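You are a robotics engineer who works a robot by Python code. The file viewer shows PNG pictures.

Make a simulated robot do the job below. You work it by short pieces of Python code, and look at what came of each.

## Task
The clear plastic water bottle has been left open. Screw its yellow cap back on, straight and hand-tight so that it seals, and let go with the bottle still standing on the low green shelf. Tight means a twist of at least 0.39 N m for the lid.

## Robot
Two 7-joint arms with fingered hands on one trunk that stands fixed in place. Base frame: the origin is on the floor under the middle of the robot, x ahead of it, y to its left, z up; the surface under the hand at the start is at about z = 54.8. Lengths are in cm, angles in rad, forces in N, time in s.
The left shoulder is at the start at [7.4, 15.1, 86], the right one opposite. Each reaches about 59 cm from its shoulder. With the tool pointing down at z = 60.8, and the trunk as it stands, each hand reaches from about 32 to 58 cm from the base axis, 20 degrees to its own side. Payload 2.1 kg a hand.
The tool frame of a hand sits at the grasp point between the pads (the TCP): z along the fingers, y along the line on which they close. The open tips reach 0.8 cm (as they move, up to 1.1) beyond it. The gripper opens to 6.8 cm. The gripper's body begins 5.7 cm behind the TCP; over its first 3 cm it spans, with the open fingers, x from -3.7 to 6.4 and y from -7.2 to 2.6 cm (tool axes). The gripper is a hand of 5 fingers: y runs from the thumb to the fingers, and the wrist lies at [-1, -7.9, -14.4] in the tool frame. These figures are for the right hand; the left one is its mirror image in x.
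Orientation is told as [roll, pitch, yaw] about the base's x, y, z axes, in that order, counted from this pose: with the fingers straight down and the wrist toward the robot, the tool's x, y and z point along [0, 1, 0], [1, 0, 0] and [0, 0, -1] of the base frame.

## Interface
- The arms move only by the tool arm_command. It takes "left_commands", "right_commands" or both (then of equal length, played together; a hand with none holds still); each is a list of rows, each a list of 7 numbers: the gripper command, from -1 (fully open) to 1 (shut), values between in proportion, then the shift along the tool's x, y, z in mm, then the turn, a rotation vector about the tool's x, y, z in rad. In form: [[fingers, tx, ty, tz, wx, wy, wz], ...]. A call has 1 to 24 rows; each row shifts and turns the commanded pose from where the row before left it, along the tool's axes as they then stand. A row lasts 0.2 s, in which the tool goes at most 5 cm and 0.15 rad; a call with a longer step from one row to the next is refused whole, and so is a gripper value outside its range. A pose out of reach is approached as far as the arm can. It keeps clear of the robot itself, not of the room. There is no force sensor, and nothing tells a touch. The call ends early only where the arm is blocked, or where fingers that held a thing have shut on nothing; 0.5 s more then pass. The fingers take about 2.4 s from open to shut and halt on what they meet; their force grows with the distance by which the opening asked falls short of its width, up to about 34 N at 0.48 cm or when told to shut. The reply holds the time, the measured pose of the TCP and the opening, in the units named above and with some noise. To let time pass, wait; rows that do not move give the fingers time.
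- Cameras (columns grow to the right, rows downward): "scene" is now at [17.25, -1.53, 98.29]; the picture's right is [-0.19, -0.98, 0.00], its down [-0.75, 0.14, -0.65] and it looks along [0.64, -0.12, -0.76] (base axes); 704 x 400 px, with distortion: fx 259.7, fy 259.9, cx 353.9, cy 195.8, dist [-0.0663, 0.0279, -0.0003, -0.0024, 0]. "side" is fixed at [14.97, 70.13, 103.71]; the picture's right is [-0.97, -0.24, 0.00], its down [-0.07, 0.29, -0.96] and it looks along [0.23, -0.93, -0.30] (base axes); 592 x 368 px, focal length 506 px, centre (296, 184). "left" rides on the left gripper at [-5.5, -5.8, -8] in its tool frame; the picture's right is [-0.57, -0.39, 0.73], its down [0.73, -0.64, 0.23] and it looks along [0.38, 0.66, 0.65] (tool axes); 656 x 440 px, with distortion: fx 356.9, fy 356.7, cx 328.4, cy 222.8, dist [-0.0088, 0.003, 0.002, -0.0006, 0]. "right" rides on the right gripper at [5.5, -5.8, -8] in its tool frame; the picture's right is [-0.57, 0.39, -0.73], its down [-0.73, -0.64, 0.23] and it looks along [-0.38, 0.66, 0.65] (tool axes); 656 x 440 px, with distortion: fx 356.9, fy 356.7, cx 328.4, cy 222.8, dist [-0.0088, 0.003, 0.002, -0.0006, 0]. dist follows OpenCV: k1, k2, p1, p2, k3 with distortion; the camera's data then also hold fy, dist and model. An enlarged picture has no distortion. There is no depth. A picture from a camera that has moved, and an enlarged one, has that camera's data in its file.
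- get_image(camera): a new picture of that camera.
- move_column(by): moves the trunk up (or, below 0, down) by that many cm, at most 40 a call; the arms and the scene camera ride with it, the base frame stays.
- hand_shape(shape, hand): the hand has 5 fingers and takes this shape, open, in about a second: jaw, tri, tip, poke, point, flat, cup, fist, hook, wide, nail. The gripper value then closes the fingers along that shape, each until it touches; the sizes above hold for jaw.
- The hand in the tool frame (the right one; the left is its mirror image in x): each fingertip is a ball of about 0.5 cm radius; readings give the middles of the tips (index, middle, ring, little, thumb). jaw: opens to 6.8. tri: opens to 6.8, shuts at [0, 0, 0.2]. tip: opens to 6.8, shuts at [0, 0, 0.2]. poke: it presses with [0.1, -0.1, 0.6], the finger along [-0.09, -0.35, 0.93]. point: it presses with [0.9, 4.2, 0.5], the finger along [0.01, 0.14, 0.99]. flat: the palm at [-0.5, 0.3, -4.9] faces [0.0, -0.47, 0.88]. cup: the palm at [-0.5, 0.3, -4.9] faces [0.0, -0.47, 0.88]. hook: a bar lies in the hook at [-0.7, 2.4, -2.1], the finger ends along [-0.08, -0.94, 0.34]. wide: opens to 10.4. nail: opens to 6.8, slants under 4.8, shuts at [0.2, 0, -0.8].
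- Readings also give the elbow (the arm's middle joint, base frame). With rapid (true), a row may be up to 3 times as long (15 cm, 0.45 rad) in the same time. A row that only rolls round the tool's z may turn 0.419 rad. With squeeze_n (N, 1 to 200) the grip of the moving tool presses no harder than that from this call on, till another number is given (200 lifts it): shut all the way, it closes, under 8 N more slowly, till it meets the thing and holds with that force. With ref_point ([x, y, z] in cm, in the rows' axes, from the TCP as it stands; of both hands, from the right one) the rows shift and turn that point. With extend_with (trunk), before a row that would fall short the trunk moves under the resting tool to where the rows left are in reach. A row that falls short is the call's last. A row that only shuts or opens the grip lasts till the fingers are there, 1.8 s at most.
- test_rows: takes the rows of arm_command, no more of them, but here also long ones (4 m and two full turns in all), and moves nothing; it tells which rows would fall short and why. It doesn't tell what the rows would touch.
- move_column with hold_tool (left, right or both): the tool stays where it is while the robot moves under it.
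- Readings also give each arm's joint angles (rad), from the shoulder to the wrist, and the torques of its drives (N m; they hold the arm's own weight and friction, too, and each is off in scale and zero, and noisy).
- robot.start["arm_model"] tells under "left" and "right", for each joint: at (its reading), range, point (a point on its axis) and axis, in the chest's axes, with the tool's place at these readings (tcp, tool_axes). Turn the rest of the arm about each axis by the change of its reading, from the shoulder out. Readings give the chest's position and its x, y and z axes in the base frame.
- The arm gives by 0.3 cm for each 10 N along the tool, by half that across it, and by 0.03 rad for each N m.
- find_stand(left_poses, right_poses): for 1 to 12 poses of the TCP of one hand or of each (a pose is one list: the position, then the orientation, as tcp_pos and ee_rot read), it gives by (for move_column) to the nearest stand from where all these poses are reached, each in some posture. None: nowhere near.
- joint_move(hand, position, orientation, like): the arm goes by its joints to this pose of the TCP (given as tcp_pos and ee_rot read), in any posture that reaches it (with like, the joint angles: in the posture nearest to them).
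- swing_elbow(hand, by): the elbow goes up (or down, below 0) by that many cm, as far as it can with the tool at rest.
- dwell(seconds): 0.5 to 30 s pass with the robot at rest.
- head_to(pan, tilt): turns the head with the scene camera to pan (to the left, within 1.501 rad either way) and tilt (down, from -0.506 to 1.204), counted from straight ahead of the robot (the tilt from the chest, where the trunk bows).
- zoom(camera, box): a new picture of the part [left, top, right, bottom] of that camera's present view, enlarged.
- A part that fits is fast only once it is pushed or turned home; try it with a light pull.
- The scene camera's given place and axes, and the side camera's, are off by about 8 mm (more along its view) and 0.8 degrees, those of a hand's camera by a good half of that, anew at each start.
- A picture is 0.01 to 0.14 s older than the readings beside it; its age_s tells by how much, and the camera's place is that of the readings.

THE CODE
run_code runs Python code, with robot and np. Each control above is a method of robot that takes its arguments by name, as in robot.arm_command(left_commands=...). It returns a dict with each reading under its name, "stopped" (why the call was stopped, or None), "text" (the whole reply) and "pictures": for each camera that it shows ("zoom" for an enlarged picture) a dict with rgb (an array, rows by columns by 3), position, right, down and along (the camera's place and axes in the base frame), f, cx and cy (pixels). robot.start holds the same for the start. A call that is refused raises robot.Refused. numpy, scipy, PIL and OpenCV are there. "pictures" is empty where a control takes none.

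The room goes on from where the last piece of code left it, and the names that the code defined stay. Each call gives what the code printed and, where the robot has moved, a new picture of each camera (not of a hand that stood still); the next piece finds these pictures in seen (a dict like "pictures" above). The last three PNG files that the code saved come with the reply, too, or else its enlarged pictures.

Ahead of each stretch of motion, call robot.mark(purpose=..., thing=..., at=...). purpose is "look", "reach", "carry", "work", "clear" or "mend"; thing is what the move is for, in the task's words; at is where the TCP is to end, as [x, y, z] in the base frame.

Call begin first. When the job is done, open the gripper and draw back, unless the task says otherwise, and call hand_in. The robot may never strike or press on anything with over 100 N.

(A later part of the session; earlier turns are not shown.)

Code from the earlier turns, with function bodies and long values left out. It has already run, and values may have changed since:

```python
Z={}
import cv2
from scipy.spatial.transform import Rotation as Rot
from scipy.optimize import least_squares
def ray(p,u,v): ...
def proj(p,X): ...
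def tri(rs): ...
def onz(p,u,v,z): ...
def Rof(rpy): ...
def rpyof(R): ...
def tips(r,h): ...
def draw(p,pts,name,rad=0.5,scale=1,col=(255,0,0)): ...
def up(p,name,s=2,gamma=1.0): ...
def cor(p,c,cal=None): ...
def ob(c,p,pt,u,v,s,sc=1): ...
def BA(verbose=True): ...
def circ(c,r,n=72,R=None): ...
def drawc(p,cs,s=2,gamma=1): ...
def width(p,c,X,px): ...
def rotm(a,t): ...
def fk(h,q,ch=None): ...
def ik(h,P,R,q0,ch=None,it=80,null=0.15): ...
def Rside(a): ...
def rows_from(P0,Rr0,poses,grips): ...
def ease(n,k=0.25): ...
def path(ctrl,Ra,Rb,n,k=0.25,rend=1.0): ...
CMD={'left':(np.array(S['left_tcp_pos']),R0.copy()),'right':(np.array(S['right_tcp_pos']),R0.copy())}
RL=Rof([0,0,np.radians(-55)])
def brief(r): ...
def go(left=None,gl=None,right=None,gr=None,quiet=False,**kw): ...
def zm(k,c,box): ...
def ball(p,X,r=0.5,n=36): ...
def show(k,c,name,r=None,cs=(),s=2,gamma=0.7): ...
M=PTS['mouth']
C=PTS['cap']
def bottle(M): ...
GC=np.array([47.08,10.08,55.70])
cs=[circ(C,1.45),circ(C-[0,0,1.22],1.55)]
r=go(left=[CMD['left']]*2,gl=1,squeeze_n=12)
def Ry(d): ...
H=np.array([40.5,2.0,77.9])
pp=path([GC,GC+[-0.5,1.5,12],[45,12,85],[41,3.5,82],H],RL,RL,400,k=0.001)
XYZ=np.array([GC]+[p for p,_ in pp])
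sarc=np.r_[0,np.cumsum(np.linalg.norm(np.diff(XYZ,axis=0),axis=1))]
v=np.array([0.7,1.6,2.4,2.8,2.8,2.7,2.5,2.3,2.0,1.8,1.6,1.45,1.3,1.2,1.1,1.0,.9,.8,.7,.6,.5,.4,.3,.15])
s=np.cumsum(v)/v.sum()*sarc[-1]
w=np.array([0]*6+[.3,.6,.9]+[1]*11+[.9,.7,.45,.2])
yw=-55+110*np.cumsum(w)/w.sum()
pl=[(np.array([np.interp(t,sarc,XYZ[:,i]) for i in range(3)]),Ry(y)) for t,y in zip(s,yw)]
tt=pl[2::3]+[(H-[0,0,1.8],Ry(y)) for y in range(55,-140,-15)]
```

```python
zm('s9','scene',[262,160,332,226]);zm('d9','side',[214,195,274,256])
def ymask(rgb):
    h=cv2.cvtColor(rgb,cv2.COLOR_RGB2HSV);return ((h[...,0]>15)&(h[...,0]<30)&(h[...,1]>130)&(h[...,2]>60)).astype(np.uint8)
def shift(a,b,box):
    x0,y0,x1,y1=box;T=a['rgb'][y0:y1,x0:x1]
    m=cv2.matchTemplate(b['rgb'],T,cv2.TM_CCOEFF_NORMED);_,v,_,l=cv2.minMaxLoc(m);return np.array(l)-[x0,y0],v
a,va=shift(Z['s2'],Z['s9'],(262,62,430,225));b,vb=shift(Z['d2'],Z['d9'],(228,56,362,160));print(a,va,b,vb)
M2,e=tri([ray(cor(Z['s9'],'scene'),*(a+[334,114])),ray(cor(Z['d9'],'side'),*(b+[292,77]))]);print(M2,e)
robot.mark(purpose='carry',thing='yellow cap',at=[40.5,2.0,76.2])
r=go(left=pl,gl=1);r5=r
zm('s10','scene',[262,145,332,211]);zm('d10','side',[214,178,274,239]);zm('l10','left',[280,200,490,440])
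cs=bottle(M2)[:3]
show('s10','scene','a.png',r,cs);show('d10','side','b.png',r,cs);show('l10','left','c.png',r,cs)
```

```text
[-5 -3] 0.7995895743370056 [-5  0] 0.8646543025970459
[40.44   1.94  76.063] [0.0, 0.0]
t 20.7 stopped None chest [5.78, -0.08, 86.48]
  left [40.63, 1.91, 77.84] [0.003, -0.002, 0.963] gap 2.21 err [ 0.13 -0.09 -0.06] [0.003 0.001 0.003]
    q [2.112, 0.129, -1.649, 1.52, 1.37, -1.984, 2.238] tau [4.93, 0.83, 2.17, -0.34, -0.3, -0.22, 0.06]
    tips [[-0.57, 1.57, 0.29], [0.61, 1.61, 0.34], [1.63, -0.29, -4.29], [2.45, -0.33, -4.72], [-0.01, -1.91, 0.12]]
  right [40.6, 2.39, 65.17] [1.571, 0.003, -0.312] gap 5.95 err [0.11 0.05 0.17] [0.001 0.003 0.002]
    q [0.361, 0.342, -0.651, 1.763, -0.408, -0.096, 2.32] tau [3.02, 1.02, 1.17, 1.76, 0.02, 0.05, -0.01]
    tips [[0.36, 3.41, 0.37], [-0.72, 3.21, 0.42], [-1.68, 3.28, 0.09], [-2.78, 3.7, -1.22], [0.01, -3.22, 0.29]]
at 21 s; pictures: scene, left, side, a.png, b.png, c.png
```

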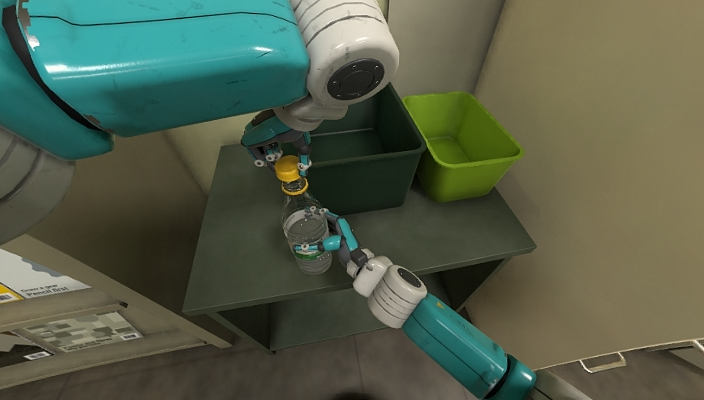

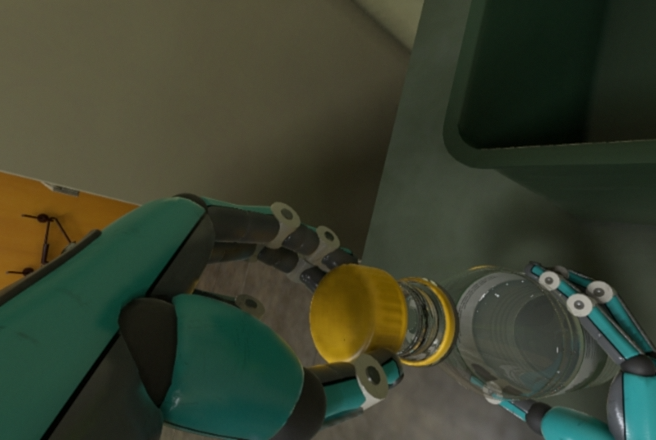

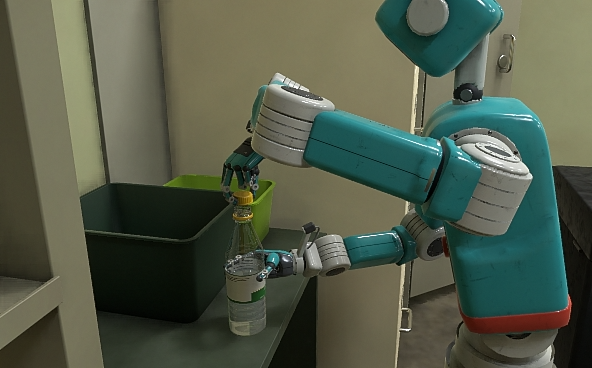

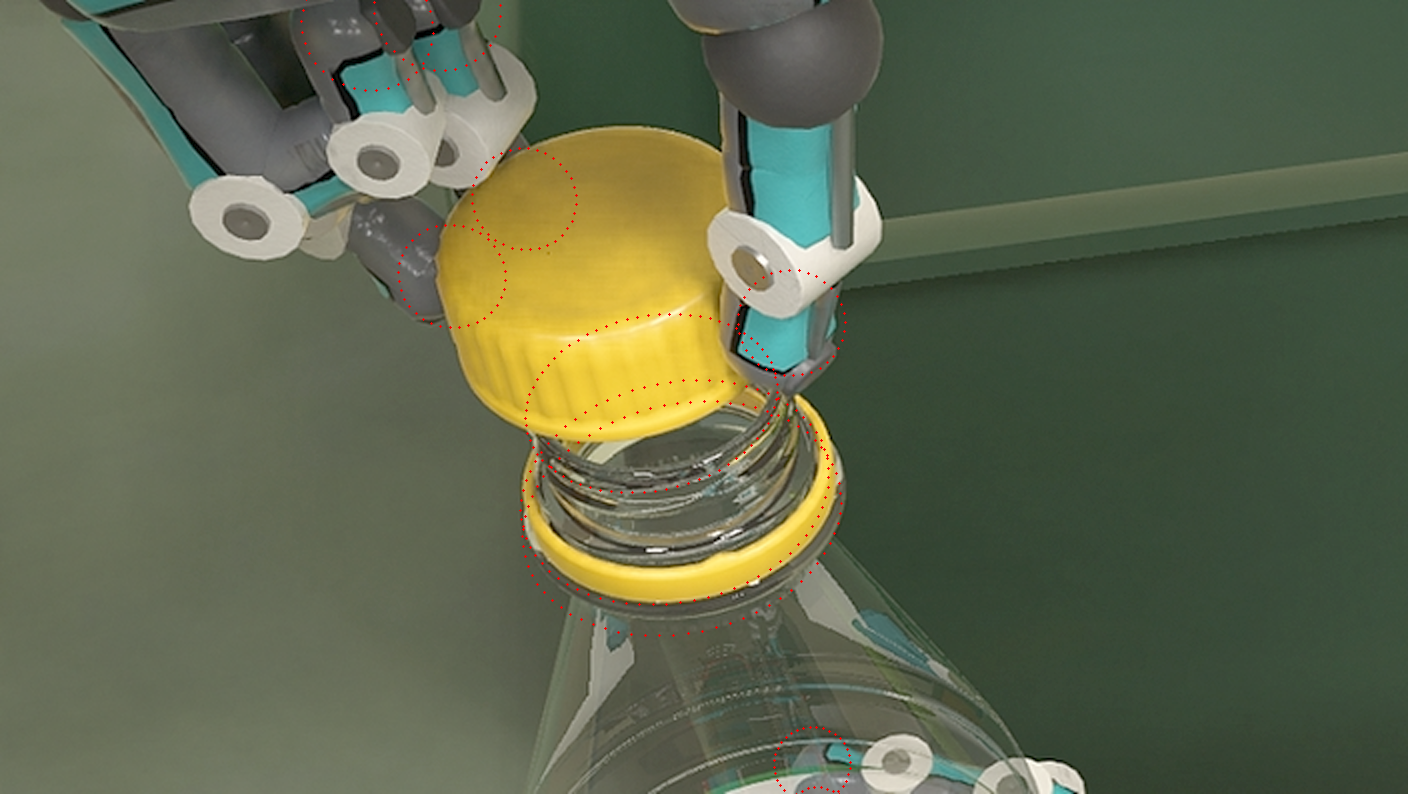

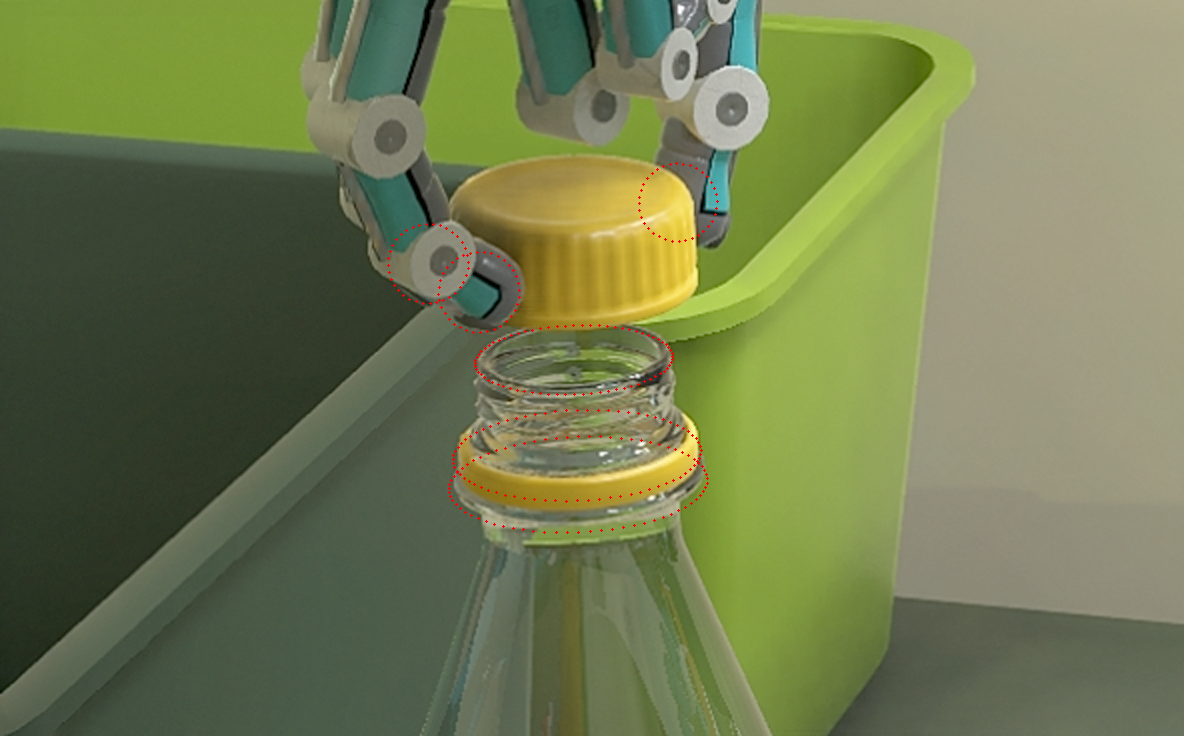

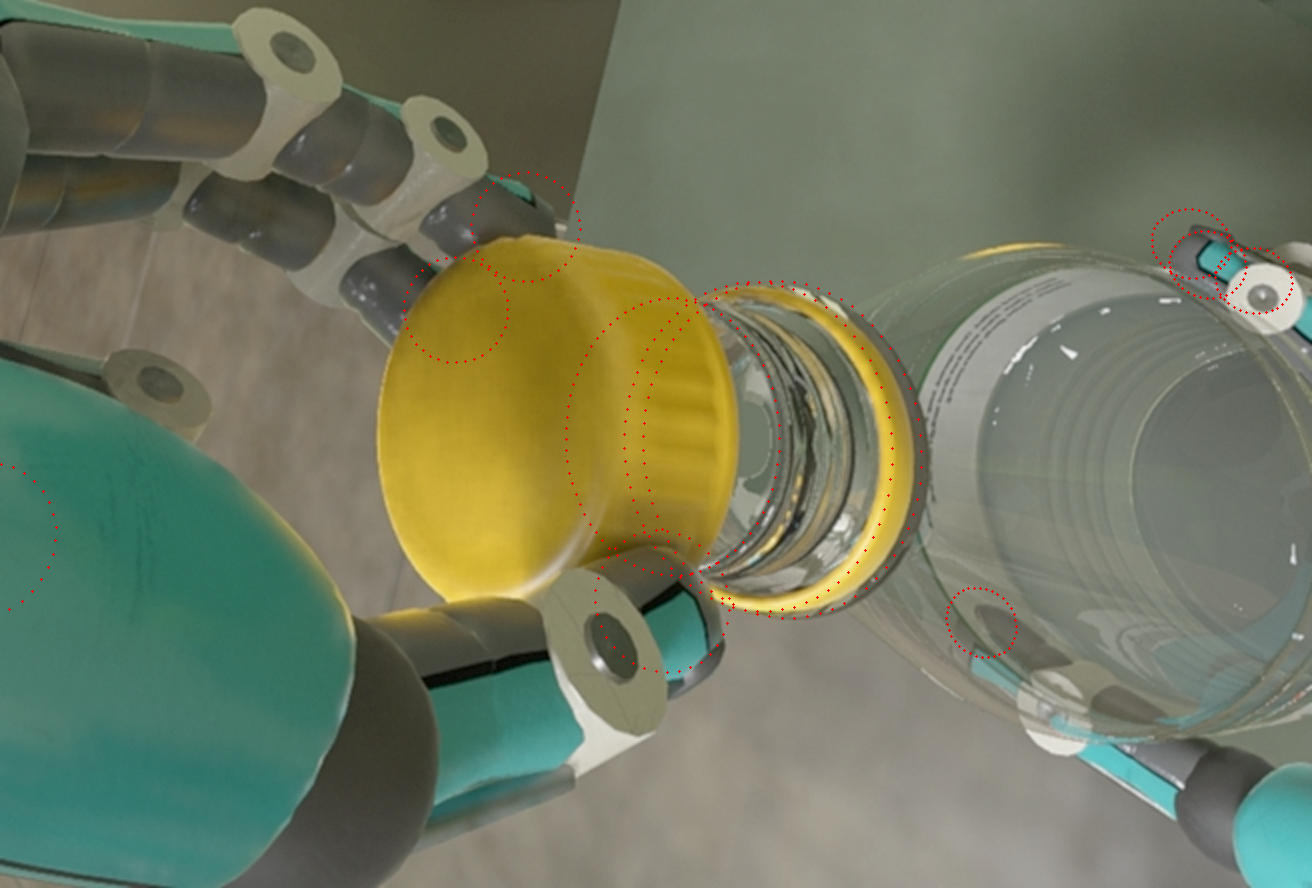

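```python
from scipy.spatial import ConvexHull
def sdist(poly,pts):
    e=ConvexHull(poly).equations;return (pts@e[:,:2].T+e[:,2]).max(1)
def capm(x,sh):
    R=Rot.from_rotvec([x[3],x[4],0]).as_matrix();h,rt,rb=sh
    return [circ(x[:3]+R[:,2]*z,r,60,R) for r,z in((rt-0.13,h),(rt-0.04,h-0.04),(rt,h-0.13),(rb,0.08),(rb-0.03,0))]
def ringm(x,sh):
    R=Rot.from_rotvec([x[3],x[4],0]).as_matrix();h,r=sh
    return [circ(x[:3]+R[:,2]*z,r,60,R) for z in(0,-h)]
def edges(p):
    m=cv2.morphologyEx(ymask(p['rgb']),cv2.MORPH_OPEN,np.ones((3,3),np.uint8))
    c,_=cv2.findContours(m,cv2.RETR_EXTERNAL,cv2.CHAIN_APPROX_NONE)
    return np.vstack([k[:,0] for k in c if len(k)>60]).astype(float)
def fit(model,x0,sh0,pics,fs=0.03,ft=0.05,gates=(0.25,0.12,0.06,0.04)):
    x=np.r_[x0,sh0];E=[edges(p) for p in pics]
    def ds(x,Es):
        X=np.vstack(model(x[:5],x[5:]))
        return [(sdist(proj(p,X),e)+0.5)*((x[:3]-p['position'])@p['along'])/p['f'] for p,e in zip(pics,Es)]
    for g in gates:
        Es=[e[abs(d)<g] for e,d in zip(E,ds(x,E))]
        f=lambda x:np.concatenate([d*np.sqrt(100/max(len(d),30))/0.02 for d in ds(x,Es)]+[(x[5:]-sh0)/fs,x[3:5]/ft])
        x=least_squares(f,x,loss='soft_l1',f_scale=0.3).x
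    return x,[(len(d),round(float(np.sqrt(np.mean(d**2))),3)) for d in ds(x,Es)]
pics=[cor(Z['s10'],'scene'),cor(Z['d10'],'side'),cor(Z['l10'],'left')]
print(Z['s10']['position'],Z['s9']['position'])
xc,e=fit(capm,[40.5,1.9,76.95,0,0],[1.25,1.53,1.56],pics);print('cap',xc,e)
xr,e=fit(ringm,[40.5,1.94,74.8,0,0],[0.3,1.57],pics,ft=0.003);print('ring',xr,e)
for sub in([0,1],[1,2],[0,2]):
    ps=[pics[i] for i in sub]
    a,_=fit(capm,xc[:5],xc[5:],ps);b,_=fit(ringm,xr[:5],xr[5:],ps,ft=0.003);print(sub,a,b,a[:3]-b[:3])
print('cap in tool',Rof(r5['left_ee_rot']).T@(xc[:3]-r5['left_tcp_pos']))
cs=capm(xc[:5],xc[5:])[::2]+ringm(xr[:5],xr[5:])
show('s10','scene','a.png',None,cs);show('d10','side','b.png',None,cs);show('l10','left','c.png',None,cs)
```

```text
[17.24 -1.64 98.26] [17.24 -1.56 98.31]
cap [40.432  1.975 77.065 -0.013  0.006  1.263  1.582  1.603] [(259, 0.024), (252, 0.014), (373, 0.022)]
ring [40.485  1.819 74.926 -0.029  0.032  0.348  1.521] [(220, 0.019), (166, 0.015), (177, 0.022)]
[0, 1] [40.46   1.991 77.077 -0.014  0.007  1.254  1.589  1.61 ] [40.492  1.829 74.895 -0.033  0.02   0.299  1.53 ] [-0.032  0.162  2.182]
[1, 2] [40.403  1.958 77.046 -0.009  0.017  1.297  1.545  1.589] [40.458  1.81  74.858  0.     0.026  0.305  1.54 ] [-0.055  0.148  2.189]
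[0, 2] [40.445  1.96  77.16  -0.016 -0.001  1.198  1.571  1.651] [40.455  1.836 74.956 -0.001  0.087  0.35   1.551] [-0.011  0.124  2.204]
cap in tool [ 0.197 -0.062  0.776]
at 21 s; pictures: a.png, b.png, c.png
```

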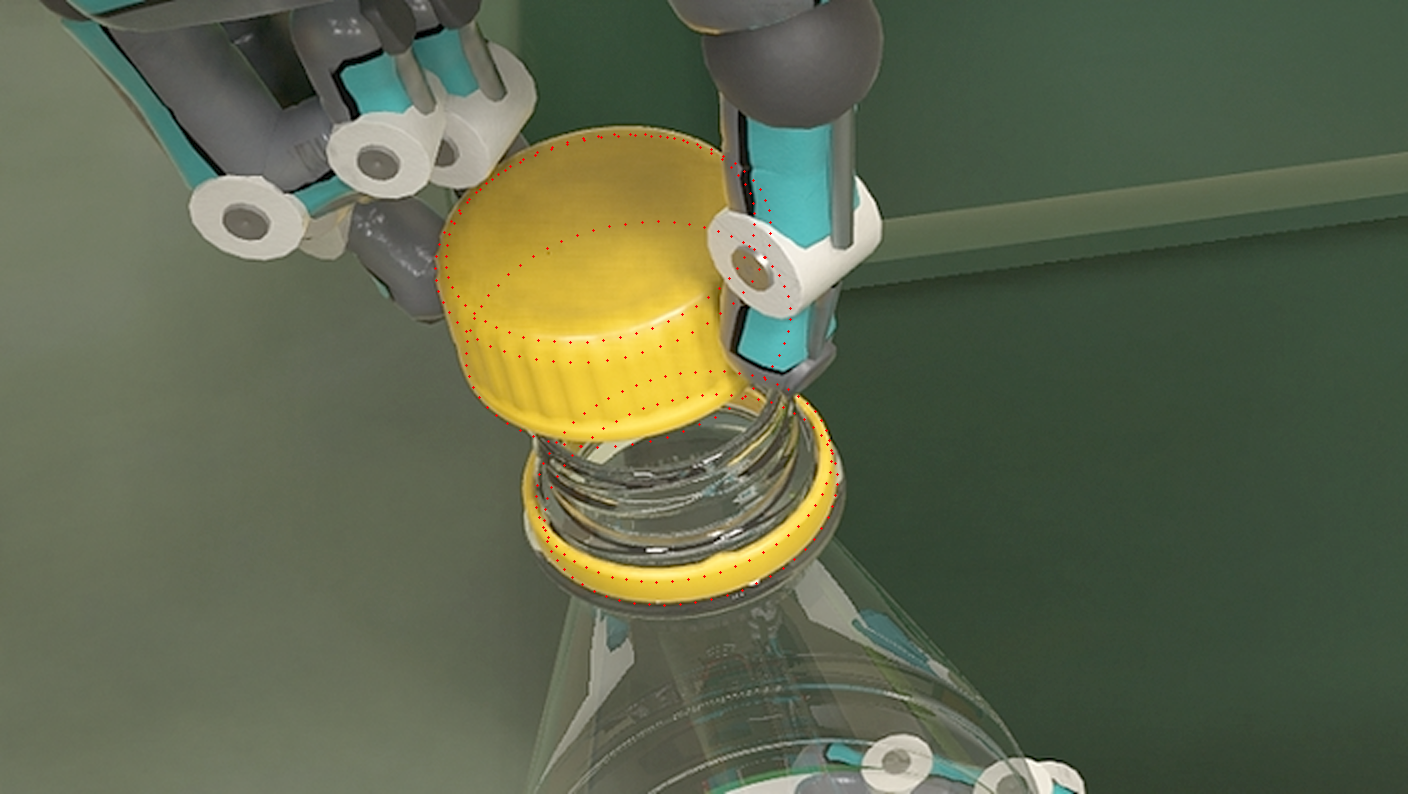

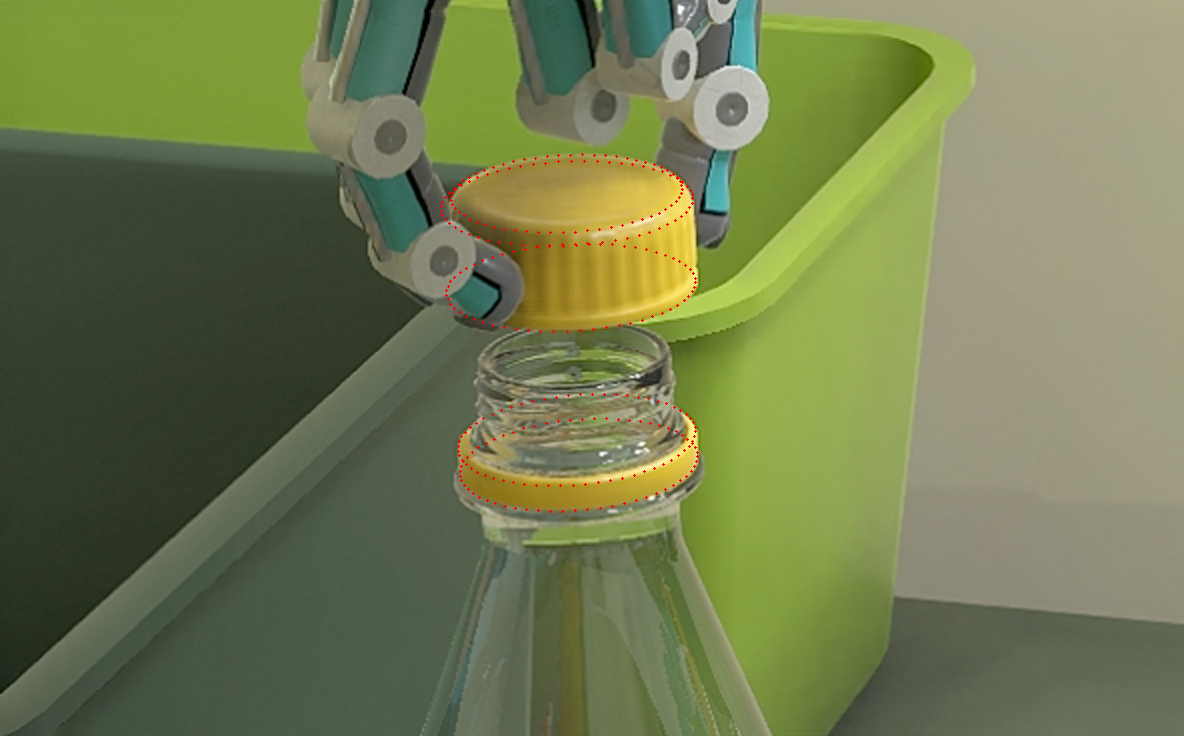

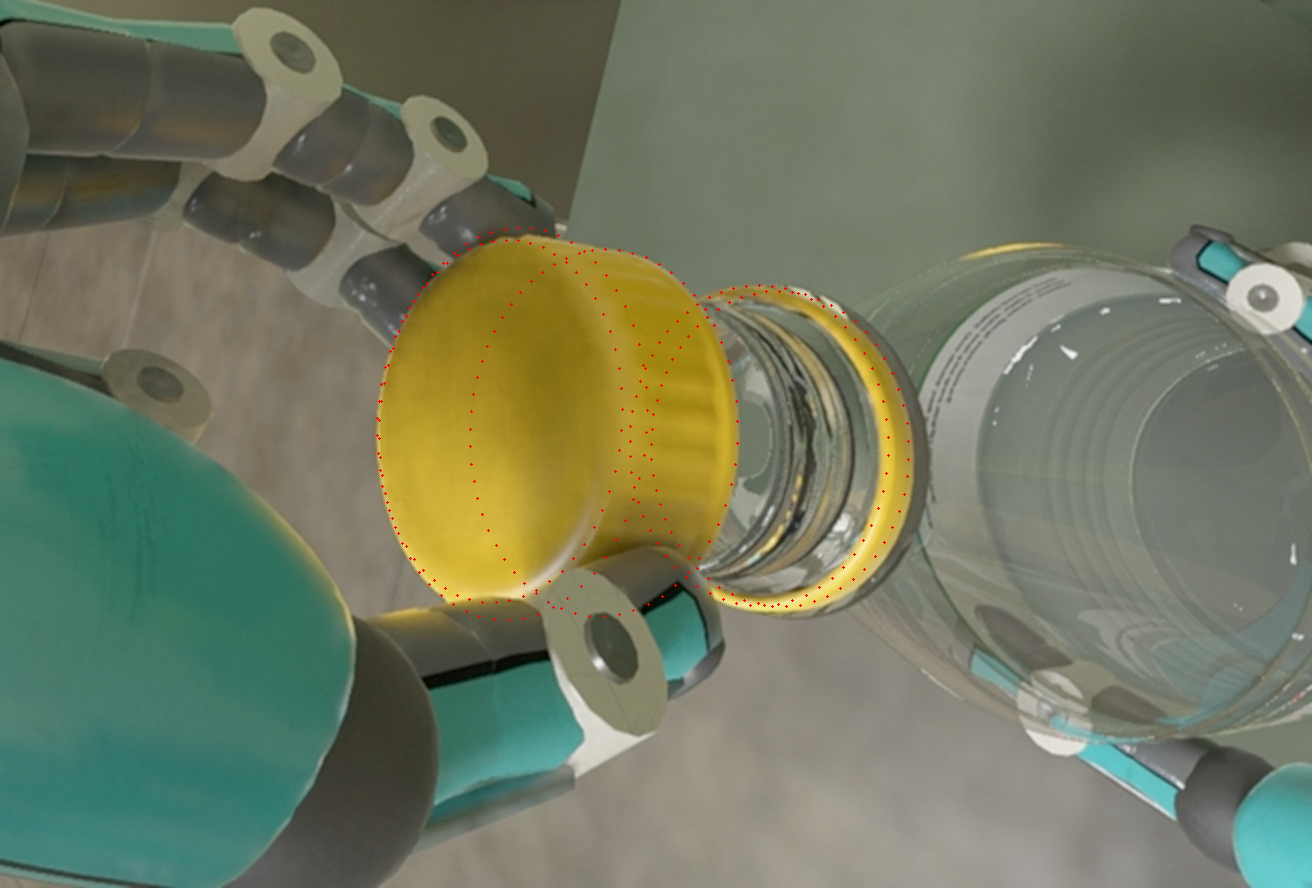

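```python
def chest(r): return np.array(r['chest position']),np.array(r['chest axes']).T
def JT(h,r):
    p,R,Ps,As=fk(h,r[h+'_joint angles'],chest(r));return np.hstack([np.cross(As,(p-Ps)/100),As])
SIG=np.array([.25,.3,.15,.12,.05,.04,.025])
def wrench(h,r,tau0):
    A=JT(h,r);d=np.array(r[h+'_joint torques'])-tau0
    pr=np.diag(1/np.array([10,10,10,.1,.1,1.]))
    return np.linalg.lstsq(np.vstack([A/SIG[:,None],pr]),np.r_[d/SIG,np.zeros(6)],rcond=None)[0]
P0=CMD['left'][0];Pn=P0+[0.03,-0.13,-1.55]
pl=[(P0+np.array([0.03*a,-0.13*a,-b]),Ry(55)) for a,b in((.5,.25),(1,.6),(1,.9),(1,1.15),(1,1.37),(1,1.55))]
r=go(left=pl,gl=1);r6=r
print(wrench('left',r,r5['left_joint torques']))
def look(n,r,fitit=True,z0=None):
    global xc
    zm('s%d'%n,'scene',[258,152,328,218]);zm('d%d'%n,'side',[214,182,274,243]);zm('l%d'%n,'left',[280,200,490,440])
    pics=[cor(Z['s%d'%n],'scene'),cor(Z['d%d'%n],'side'),cor(Z['l%d'%n],'left')]
    cs=[]
    if fitit:
        x0=np.array(r['left_tcp_pos'])+Rof(r['left_ee_rot'])@[0.15,-0.08,0.78] if z0 is None else np.array([40.48,1.83,z0])
        xc,e=fit(capm,np.r_[x0,0,0],[1.26,1.57,1.6],pics,fs=0.002,gates=(0.15,0.08,0.05,0.04));print('cap',xc,e,'in tool',Rof(r['left_ee_rot']).T@(xc[:3]-r['left_tcp_pos']))
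        cs=capm(xc[:5],xc[5:])[::4]+ringm(xr[:5],xr[5:])[1:]
    show('s%d'%n,'scene','a.png',None,cs);show('d%d'%n,'side','b.png',None,cs);show('l%d'%n,'left','c.png',None,cs)
look(11,r)
```

```text
t 22.3 stopped None chest [5.83, 0.01, 86.5]
  left [40.73, 1.89, 76.41] [0.004, -0.002, 0.963] gap 2.36 err [0.2  0.02 0.06] [0.004 0.002 0.003]
    q [2.199, 0.101, -1.831, 1.525, 1.485, -1.822, 2.281] tau [5.38, 0.86, 2.4, -0.47, -0.36, -0.29, 0.05]
    tips [[-0.42, 1.65, 0.31], [0.44, 1.52, 0.23], [1.63, -0.29, -4.29], [2.45, -0.33, -4.72], [-0.05, -1.95, 0.17]]
  right [40.62, 2.38, 65.17] [1.571, 0.004, -0.314] gap 5.95 err [0.13 0.04 0.17] [0.001 0.004 0.   ]
    q [0.361, 0.34, -0.651, 1.759, -0.408, -0.093, 2.32] tau [2.26, 0.95, 1.06, 1.91, -0.03, 0.11, -0.04]
    tips [[0.36, 3.41, 0.37], [-0.72, 3.21, 0.42], [-1.68, 3.28, 0.09], [-2.78, 3.7, -1.22], [0.01, -3.22, 0.29]]
[-0.042  0.001  1.473 -0.002  0.026 -0.004]
cap [40.54   1.866 75.477  0.003  0.035  1.261  1.571  1.62 ] [(335, 0.016), (240, 0.018), (422, 0.011)] in tool [ 0.138 -0.13   0.933]
at 22 s; pictures: scene, left, side, a.png, b.png, c.png
```

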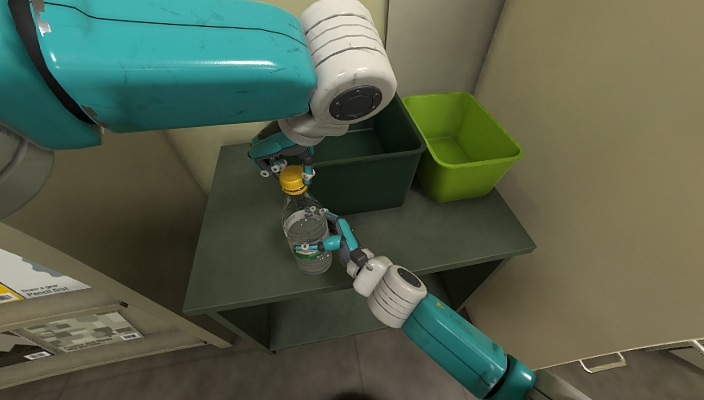

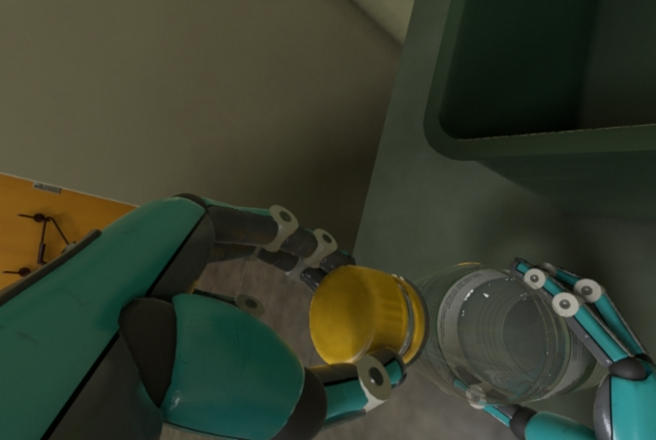

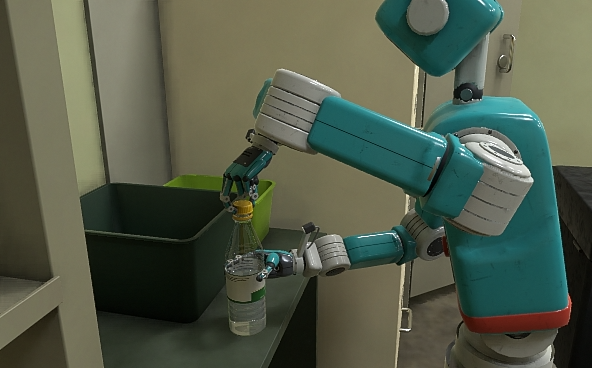

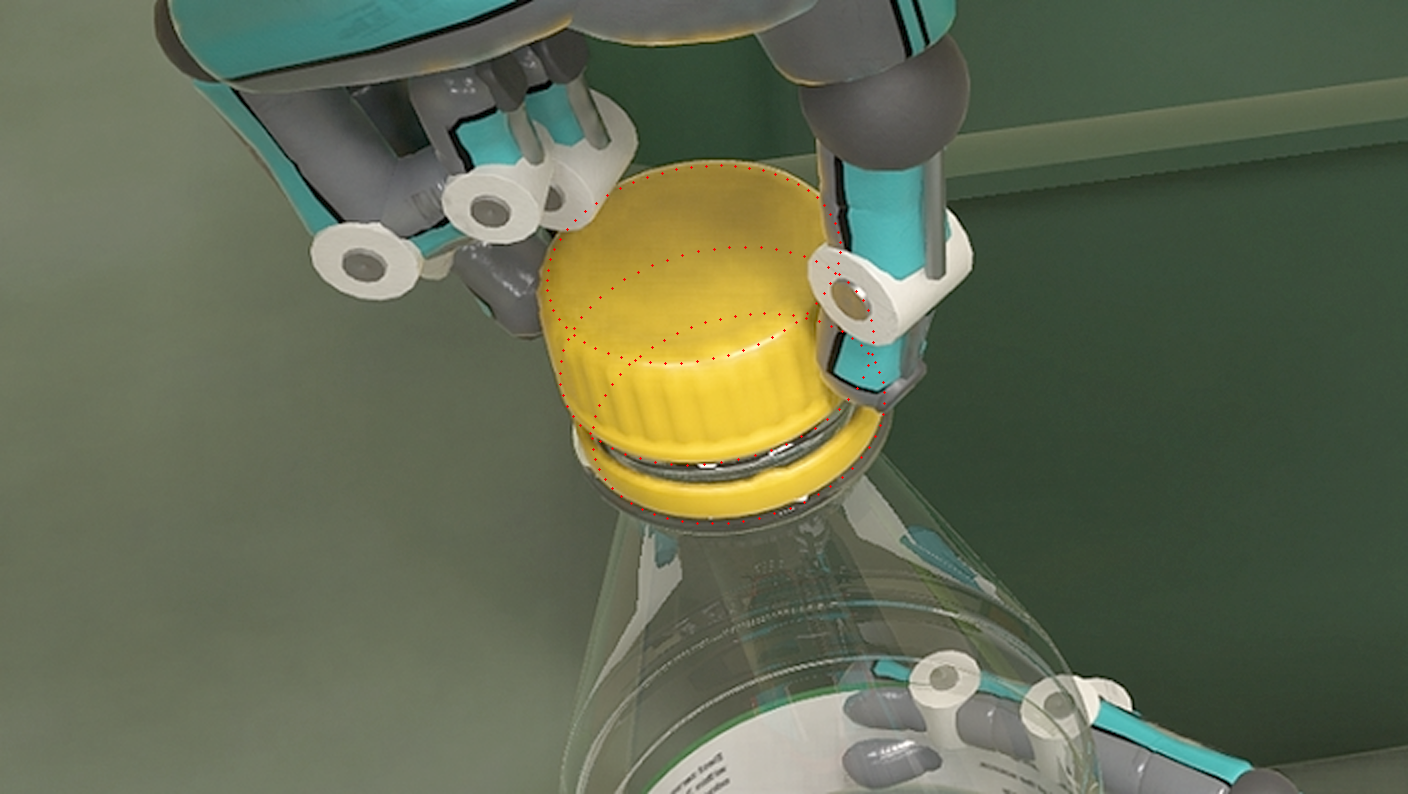

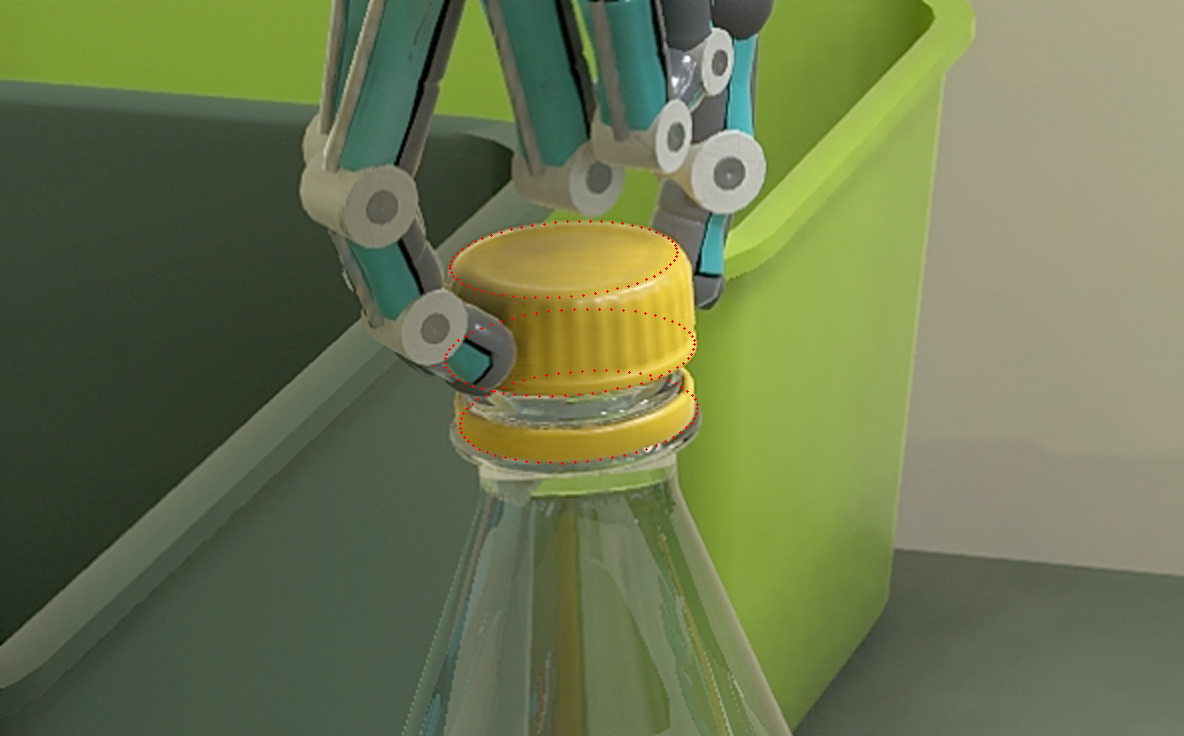

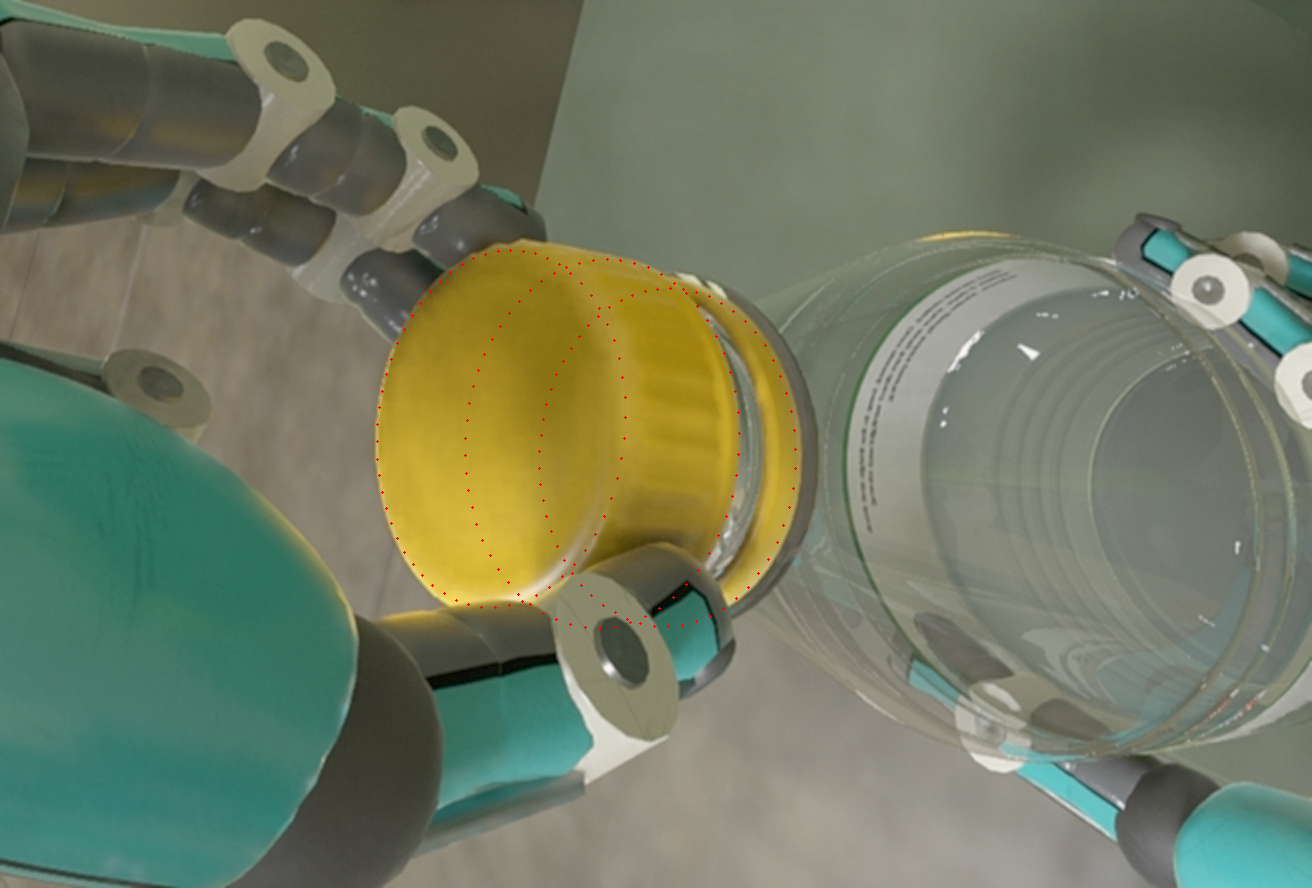

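```python
tau0=np.array(r6['left_joint torques'])
for dz in (0.22,0.13,0.13):
    P,R=CMD['left']
    r=go(left=[(P-[0,0,dz],R)],gl=1,quiet=True)
    w=wrench('left',r,tau0);print(r['left_tcp_pos'],CMD['left'][0],r['left_joint torques'],w,r['left_joint angles'])
    if w[2]<-2:break
r7=r;brief(r);look(12,r)
```

```text
[40.71, 1.8, 76.27] [40.53  1.87 76.13] [4.35, 0.3, 1.62, -0.62, -0.07, 0.05, -0.01] [ 1.56  -0.61  -4.142 -0.011  0.188  0.032] [2.197, 0.101, -1.831, 1.531, 1.484, -1.822, 2.288]
t 22.8 stopped None chest [5.8, 0.01, 86.51]
  left [40.71, 1.8, 76.27] [0.003, -0.004, 0.963] gap 2.38 err [ 0.18 -0.07  0.14] [0.005 0.    0.003]
    q [2.197, 0.101, -1.831, 1.531, 1.484, -1.822, 2.288] tau [4.35, 0.3, 1.62, -0.62, -0.07, 0.05, -0.01]
    tips [[-0.42, 1.65, 0.31], [0.59, 1.65, 0.31], [1.63, -0.29, -4.29], [2.45, -0.33, -4.72], [-0.05, -1.95, 0.17]]
  right [40.58, 2.37, 65.17] [1.571, 0.003, -0.314] gap 5.95 err [0.09 0.03 0.17] [0.001 0.003 0.   ]
    q [0.36, 0.34, -0.649, 1.759, -0.41, -0.091, 2.32] tau [2.83, -0.25, 1.53, 1.66, -0.1, 0.23, -0.05]
    tips [[0.36, 3.41, 0.37], [-0.72, 3.21, 0.42], [-1.9, 3.35, 0.28], [-2.78, 3.7, -1.22], [0.01, -3.22, 0.29]]
cap [40.414  1.86  75.468  0.     0.032  1.269  1.569  1.599] [(308, 0.019), (258, 0.017), (396, 0.022)] in tool [ 0.275 -0.123  0.802]
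at 23 s; pictures: scene, side, a.png, b.png, c.png
```

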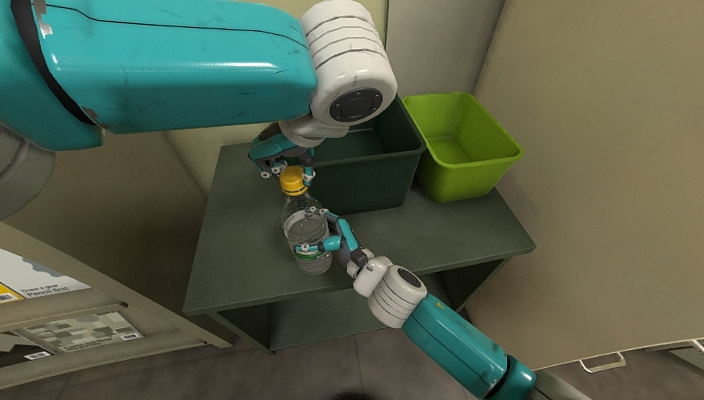

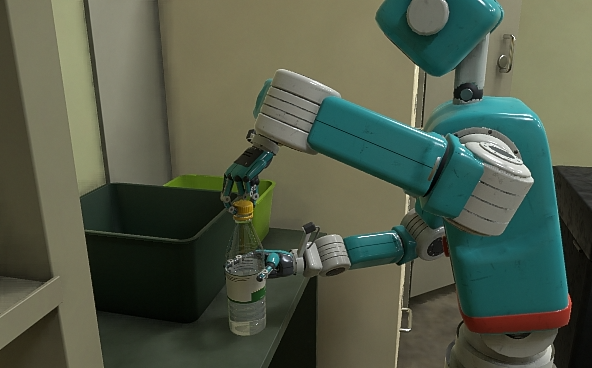

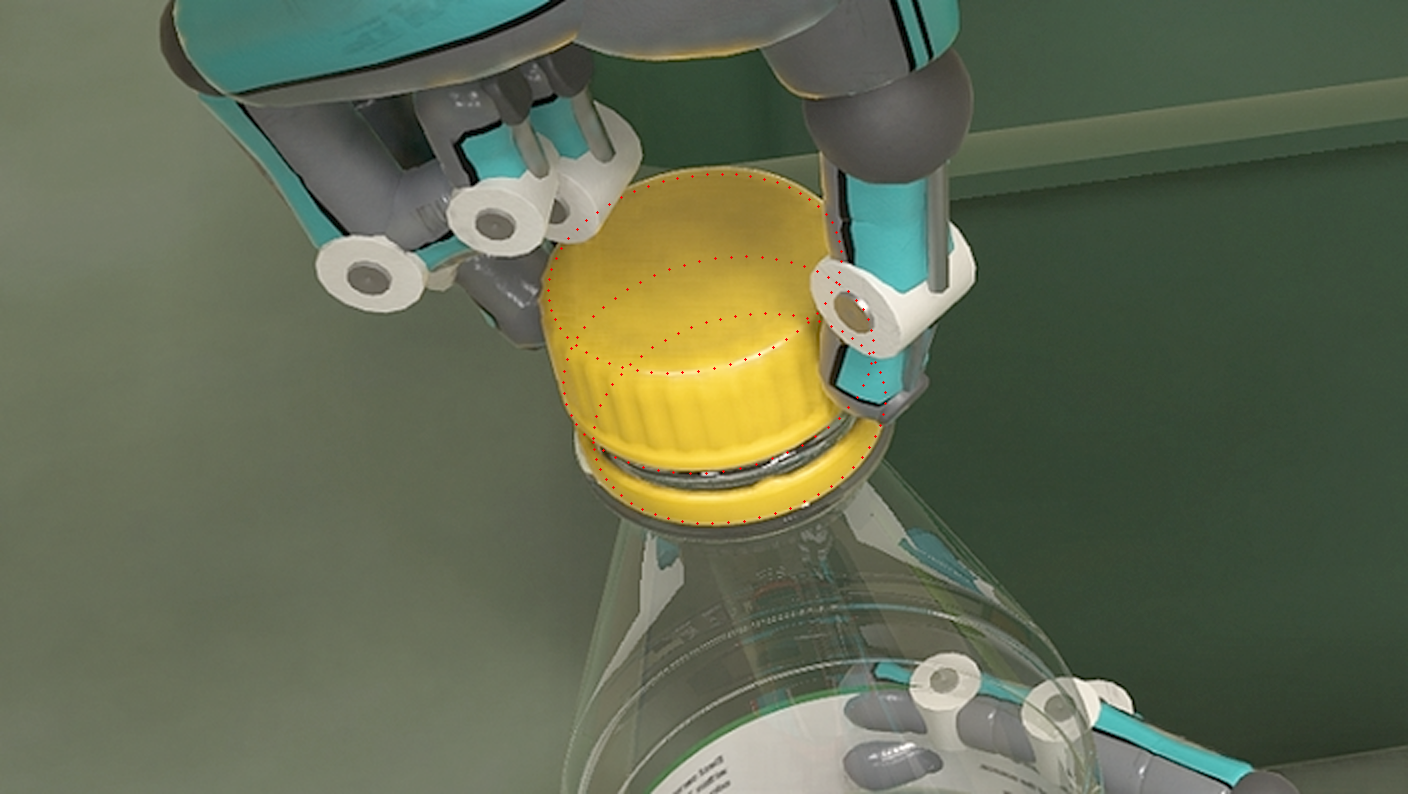

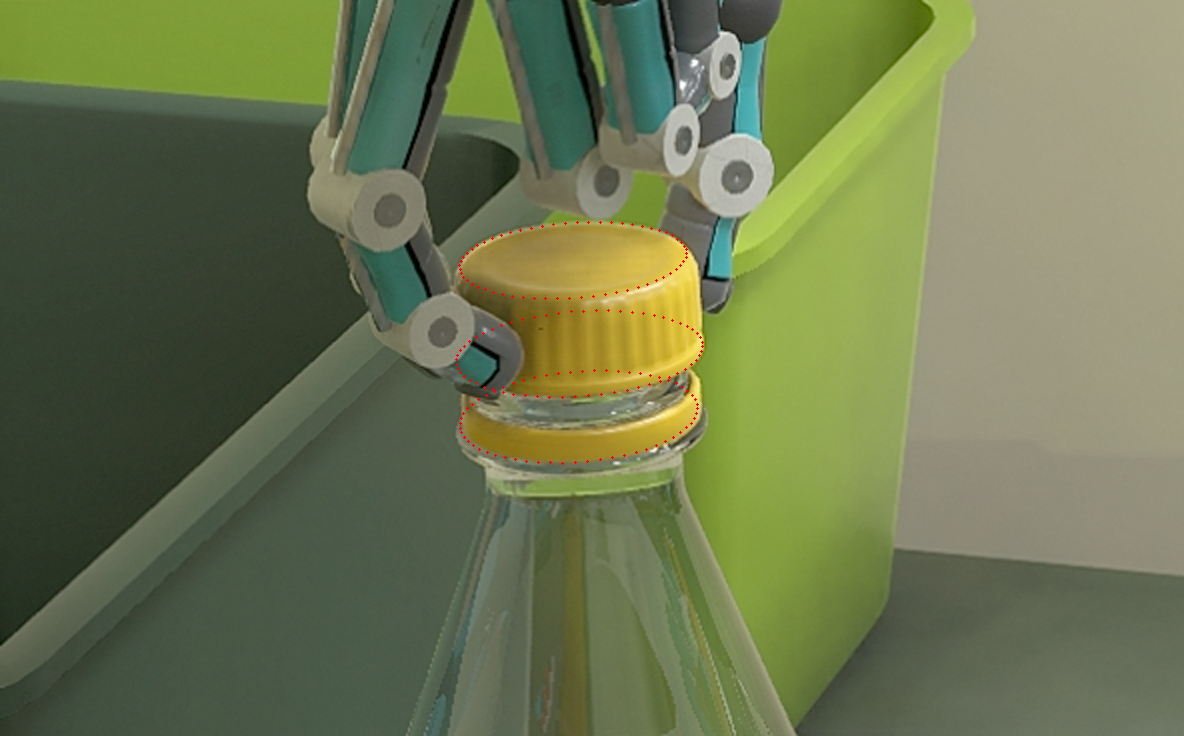

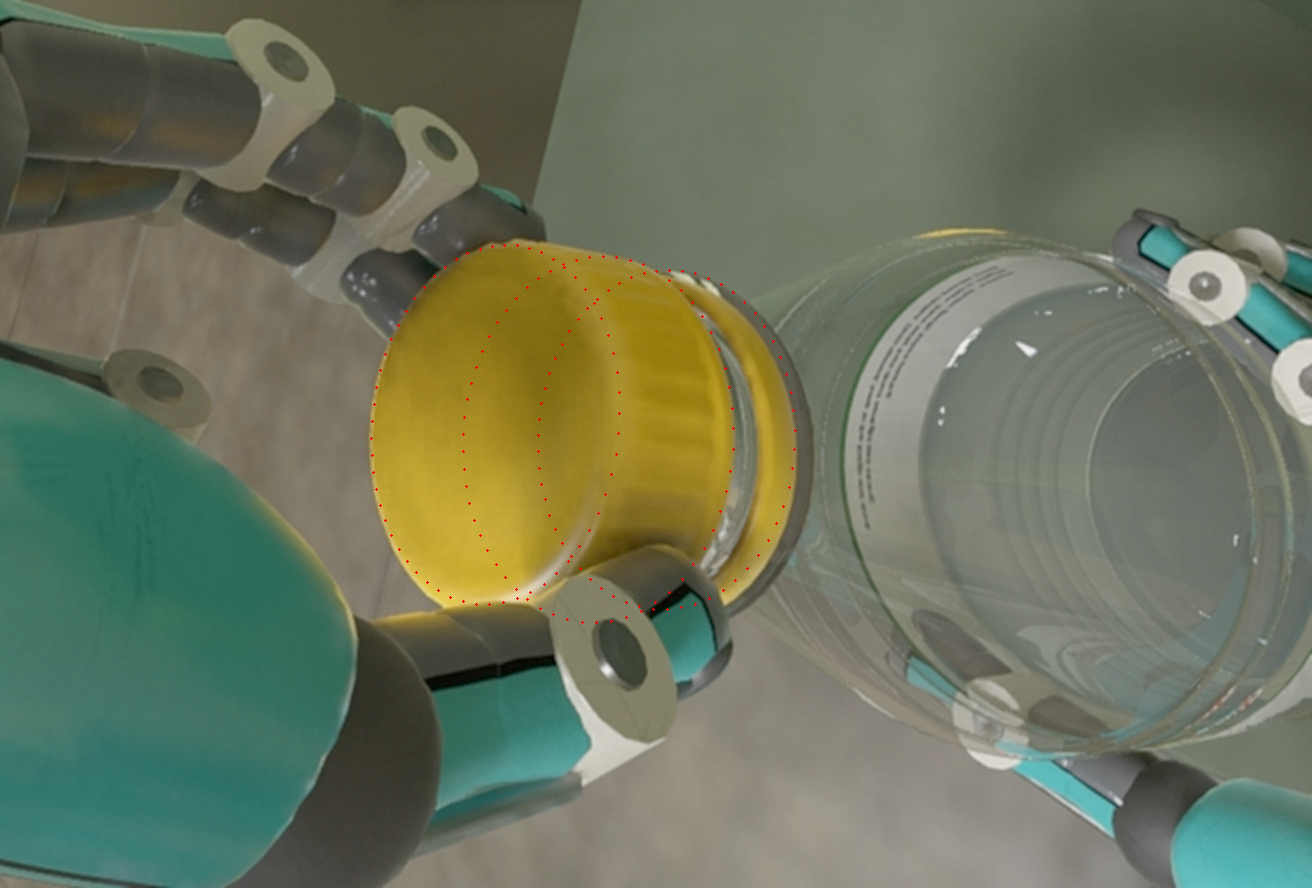

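```python
OFF=np.array([0.12,-0.12,0])
AX=CMD['left'][0]+CMD['left'][1]@OFF;print(AX)
YAW=55.
def turn(to,dz,n,g=1,k=0.12,quiet=False,**kw):
    global YAW,AX
    ps=[]
    for t in ease(n,k):
        R=Ry(YAW+(to-YAW)*t);ps.append((AX+np.array([0,0,dz*t])-R@OFF,R))
    r=go(left=ps,gl=g,quiet=quiet,**kw);YAW=to;AX=AX+[0,0,dz];return r
robot.mark(purpose='work',thing='yellow cap',at=[float(AX[0]),float(AX[1]),76.0])
r=turn(-35,-0.06,12);r8=r;look(13,r)
```

```text
[40.363  1.841 76.13 ]
t 25.4 stopped None chest [5.88, 0.16, 86.53]
  left [40.42, 1.6, 76.1] [-0.002, 0.004, -0.608] gap 2.26 err [ 0.03 -0.07  0.03] [0.001 0.004 0.003]
    q [2.159, 0.607, -1.778, 1.92, 1.372, -0.986, 0.824] tau [4.1, -0.49, 2.17, -0.21, 0.24, 0.07, -0.02]
    tips [[-0.51, 1.58, 0.23], [0.54, 1.62, 0.19], [1.63, -0.29, -4.29], [2.45, -0.33, -4.72], [0.01, -1.91, 0.22]]
  right [40.59, 2.4, 65.16] [1.569, 0.003, -0.314] gap 5.88 err [0.1  0.06 0.16] [-0.001  0.003  0.   ]
    q [0.36, 0.34, -0.649, 1.758, -0.41, -0.089, 2.318] tau [2.59, -0.43, 1.57, 2.2, -0.05, 0.33, -0.01]
    tips [[0.34, 3.29, 0.32], [-0.68, 3.13, 0.3], [-1.82, 3.36, 0.24], [-2.78, 3.7, -1.22], [0.01, -3.22, 0.29]]
cap [40.373  1.806 75.326 -0.013  0.027  1.259  1.569  1.578] [(124, 0.022), (214, 0.016), (100, 0.014)] in tool [ 0.143 -0.153  0.774]
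at 25 s; pictures: scene, left, side, a.png, b.png, c.png
```

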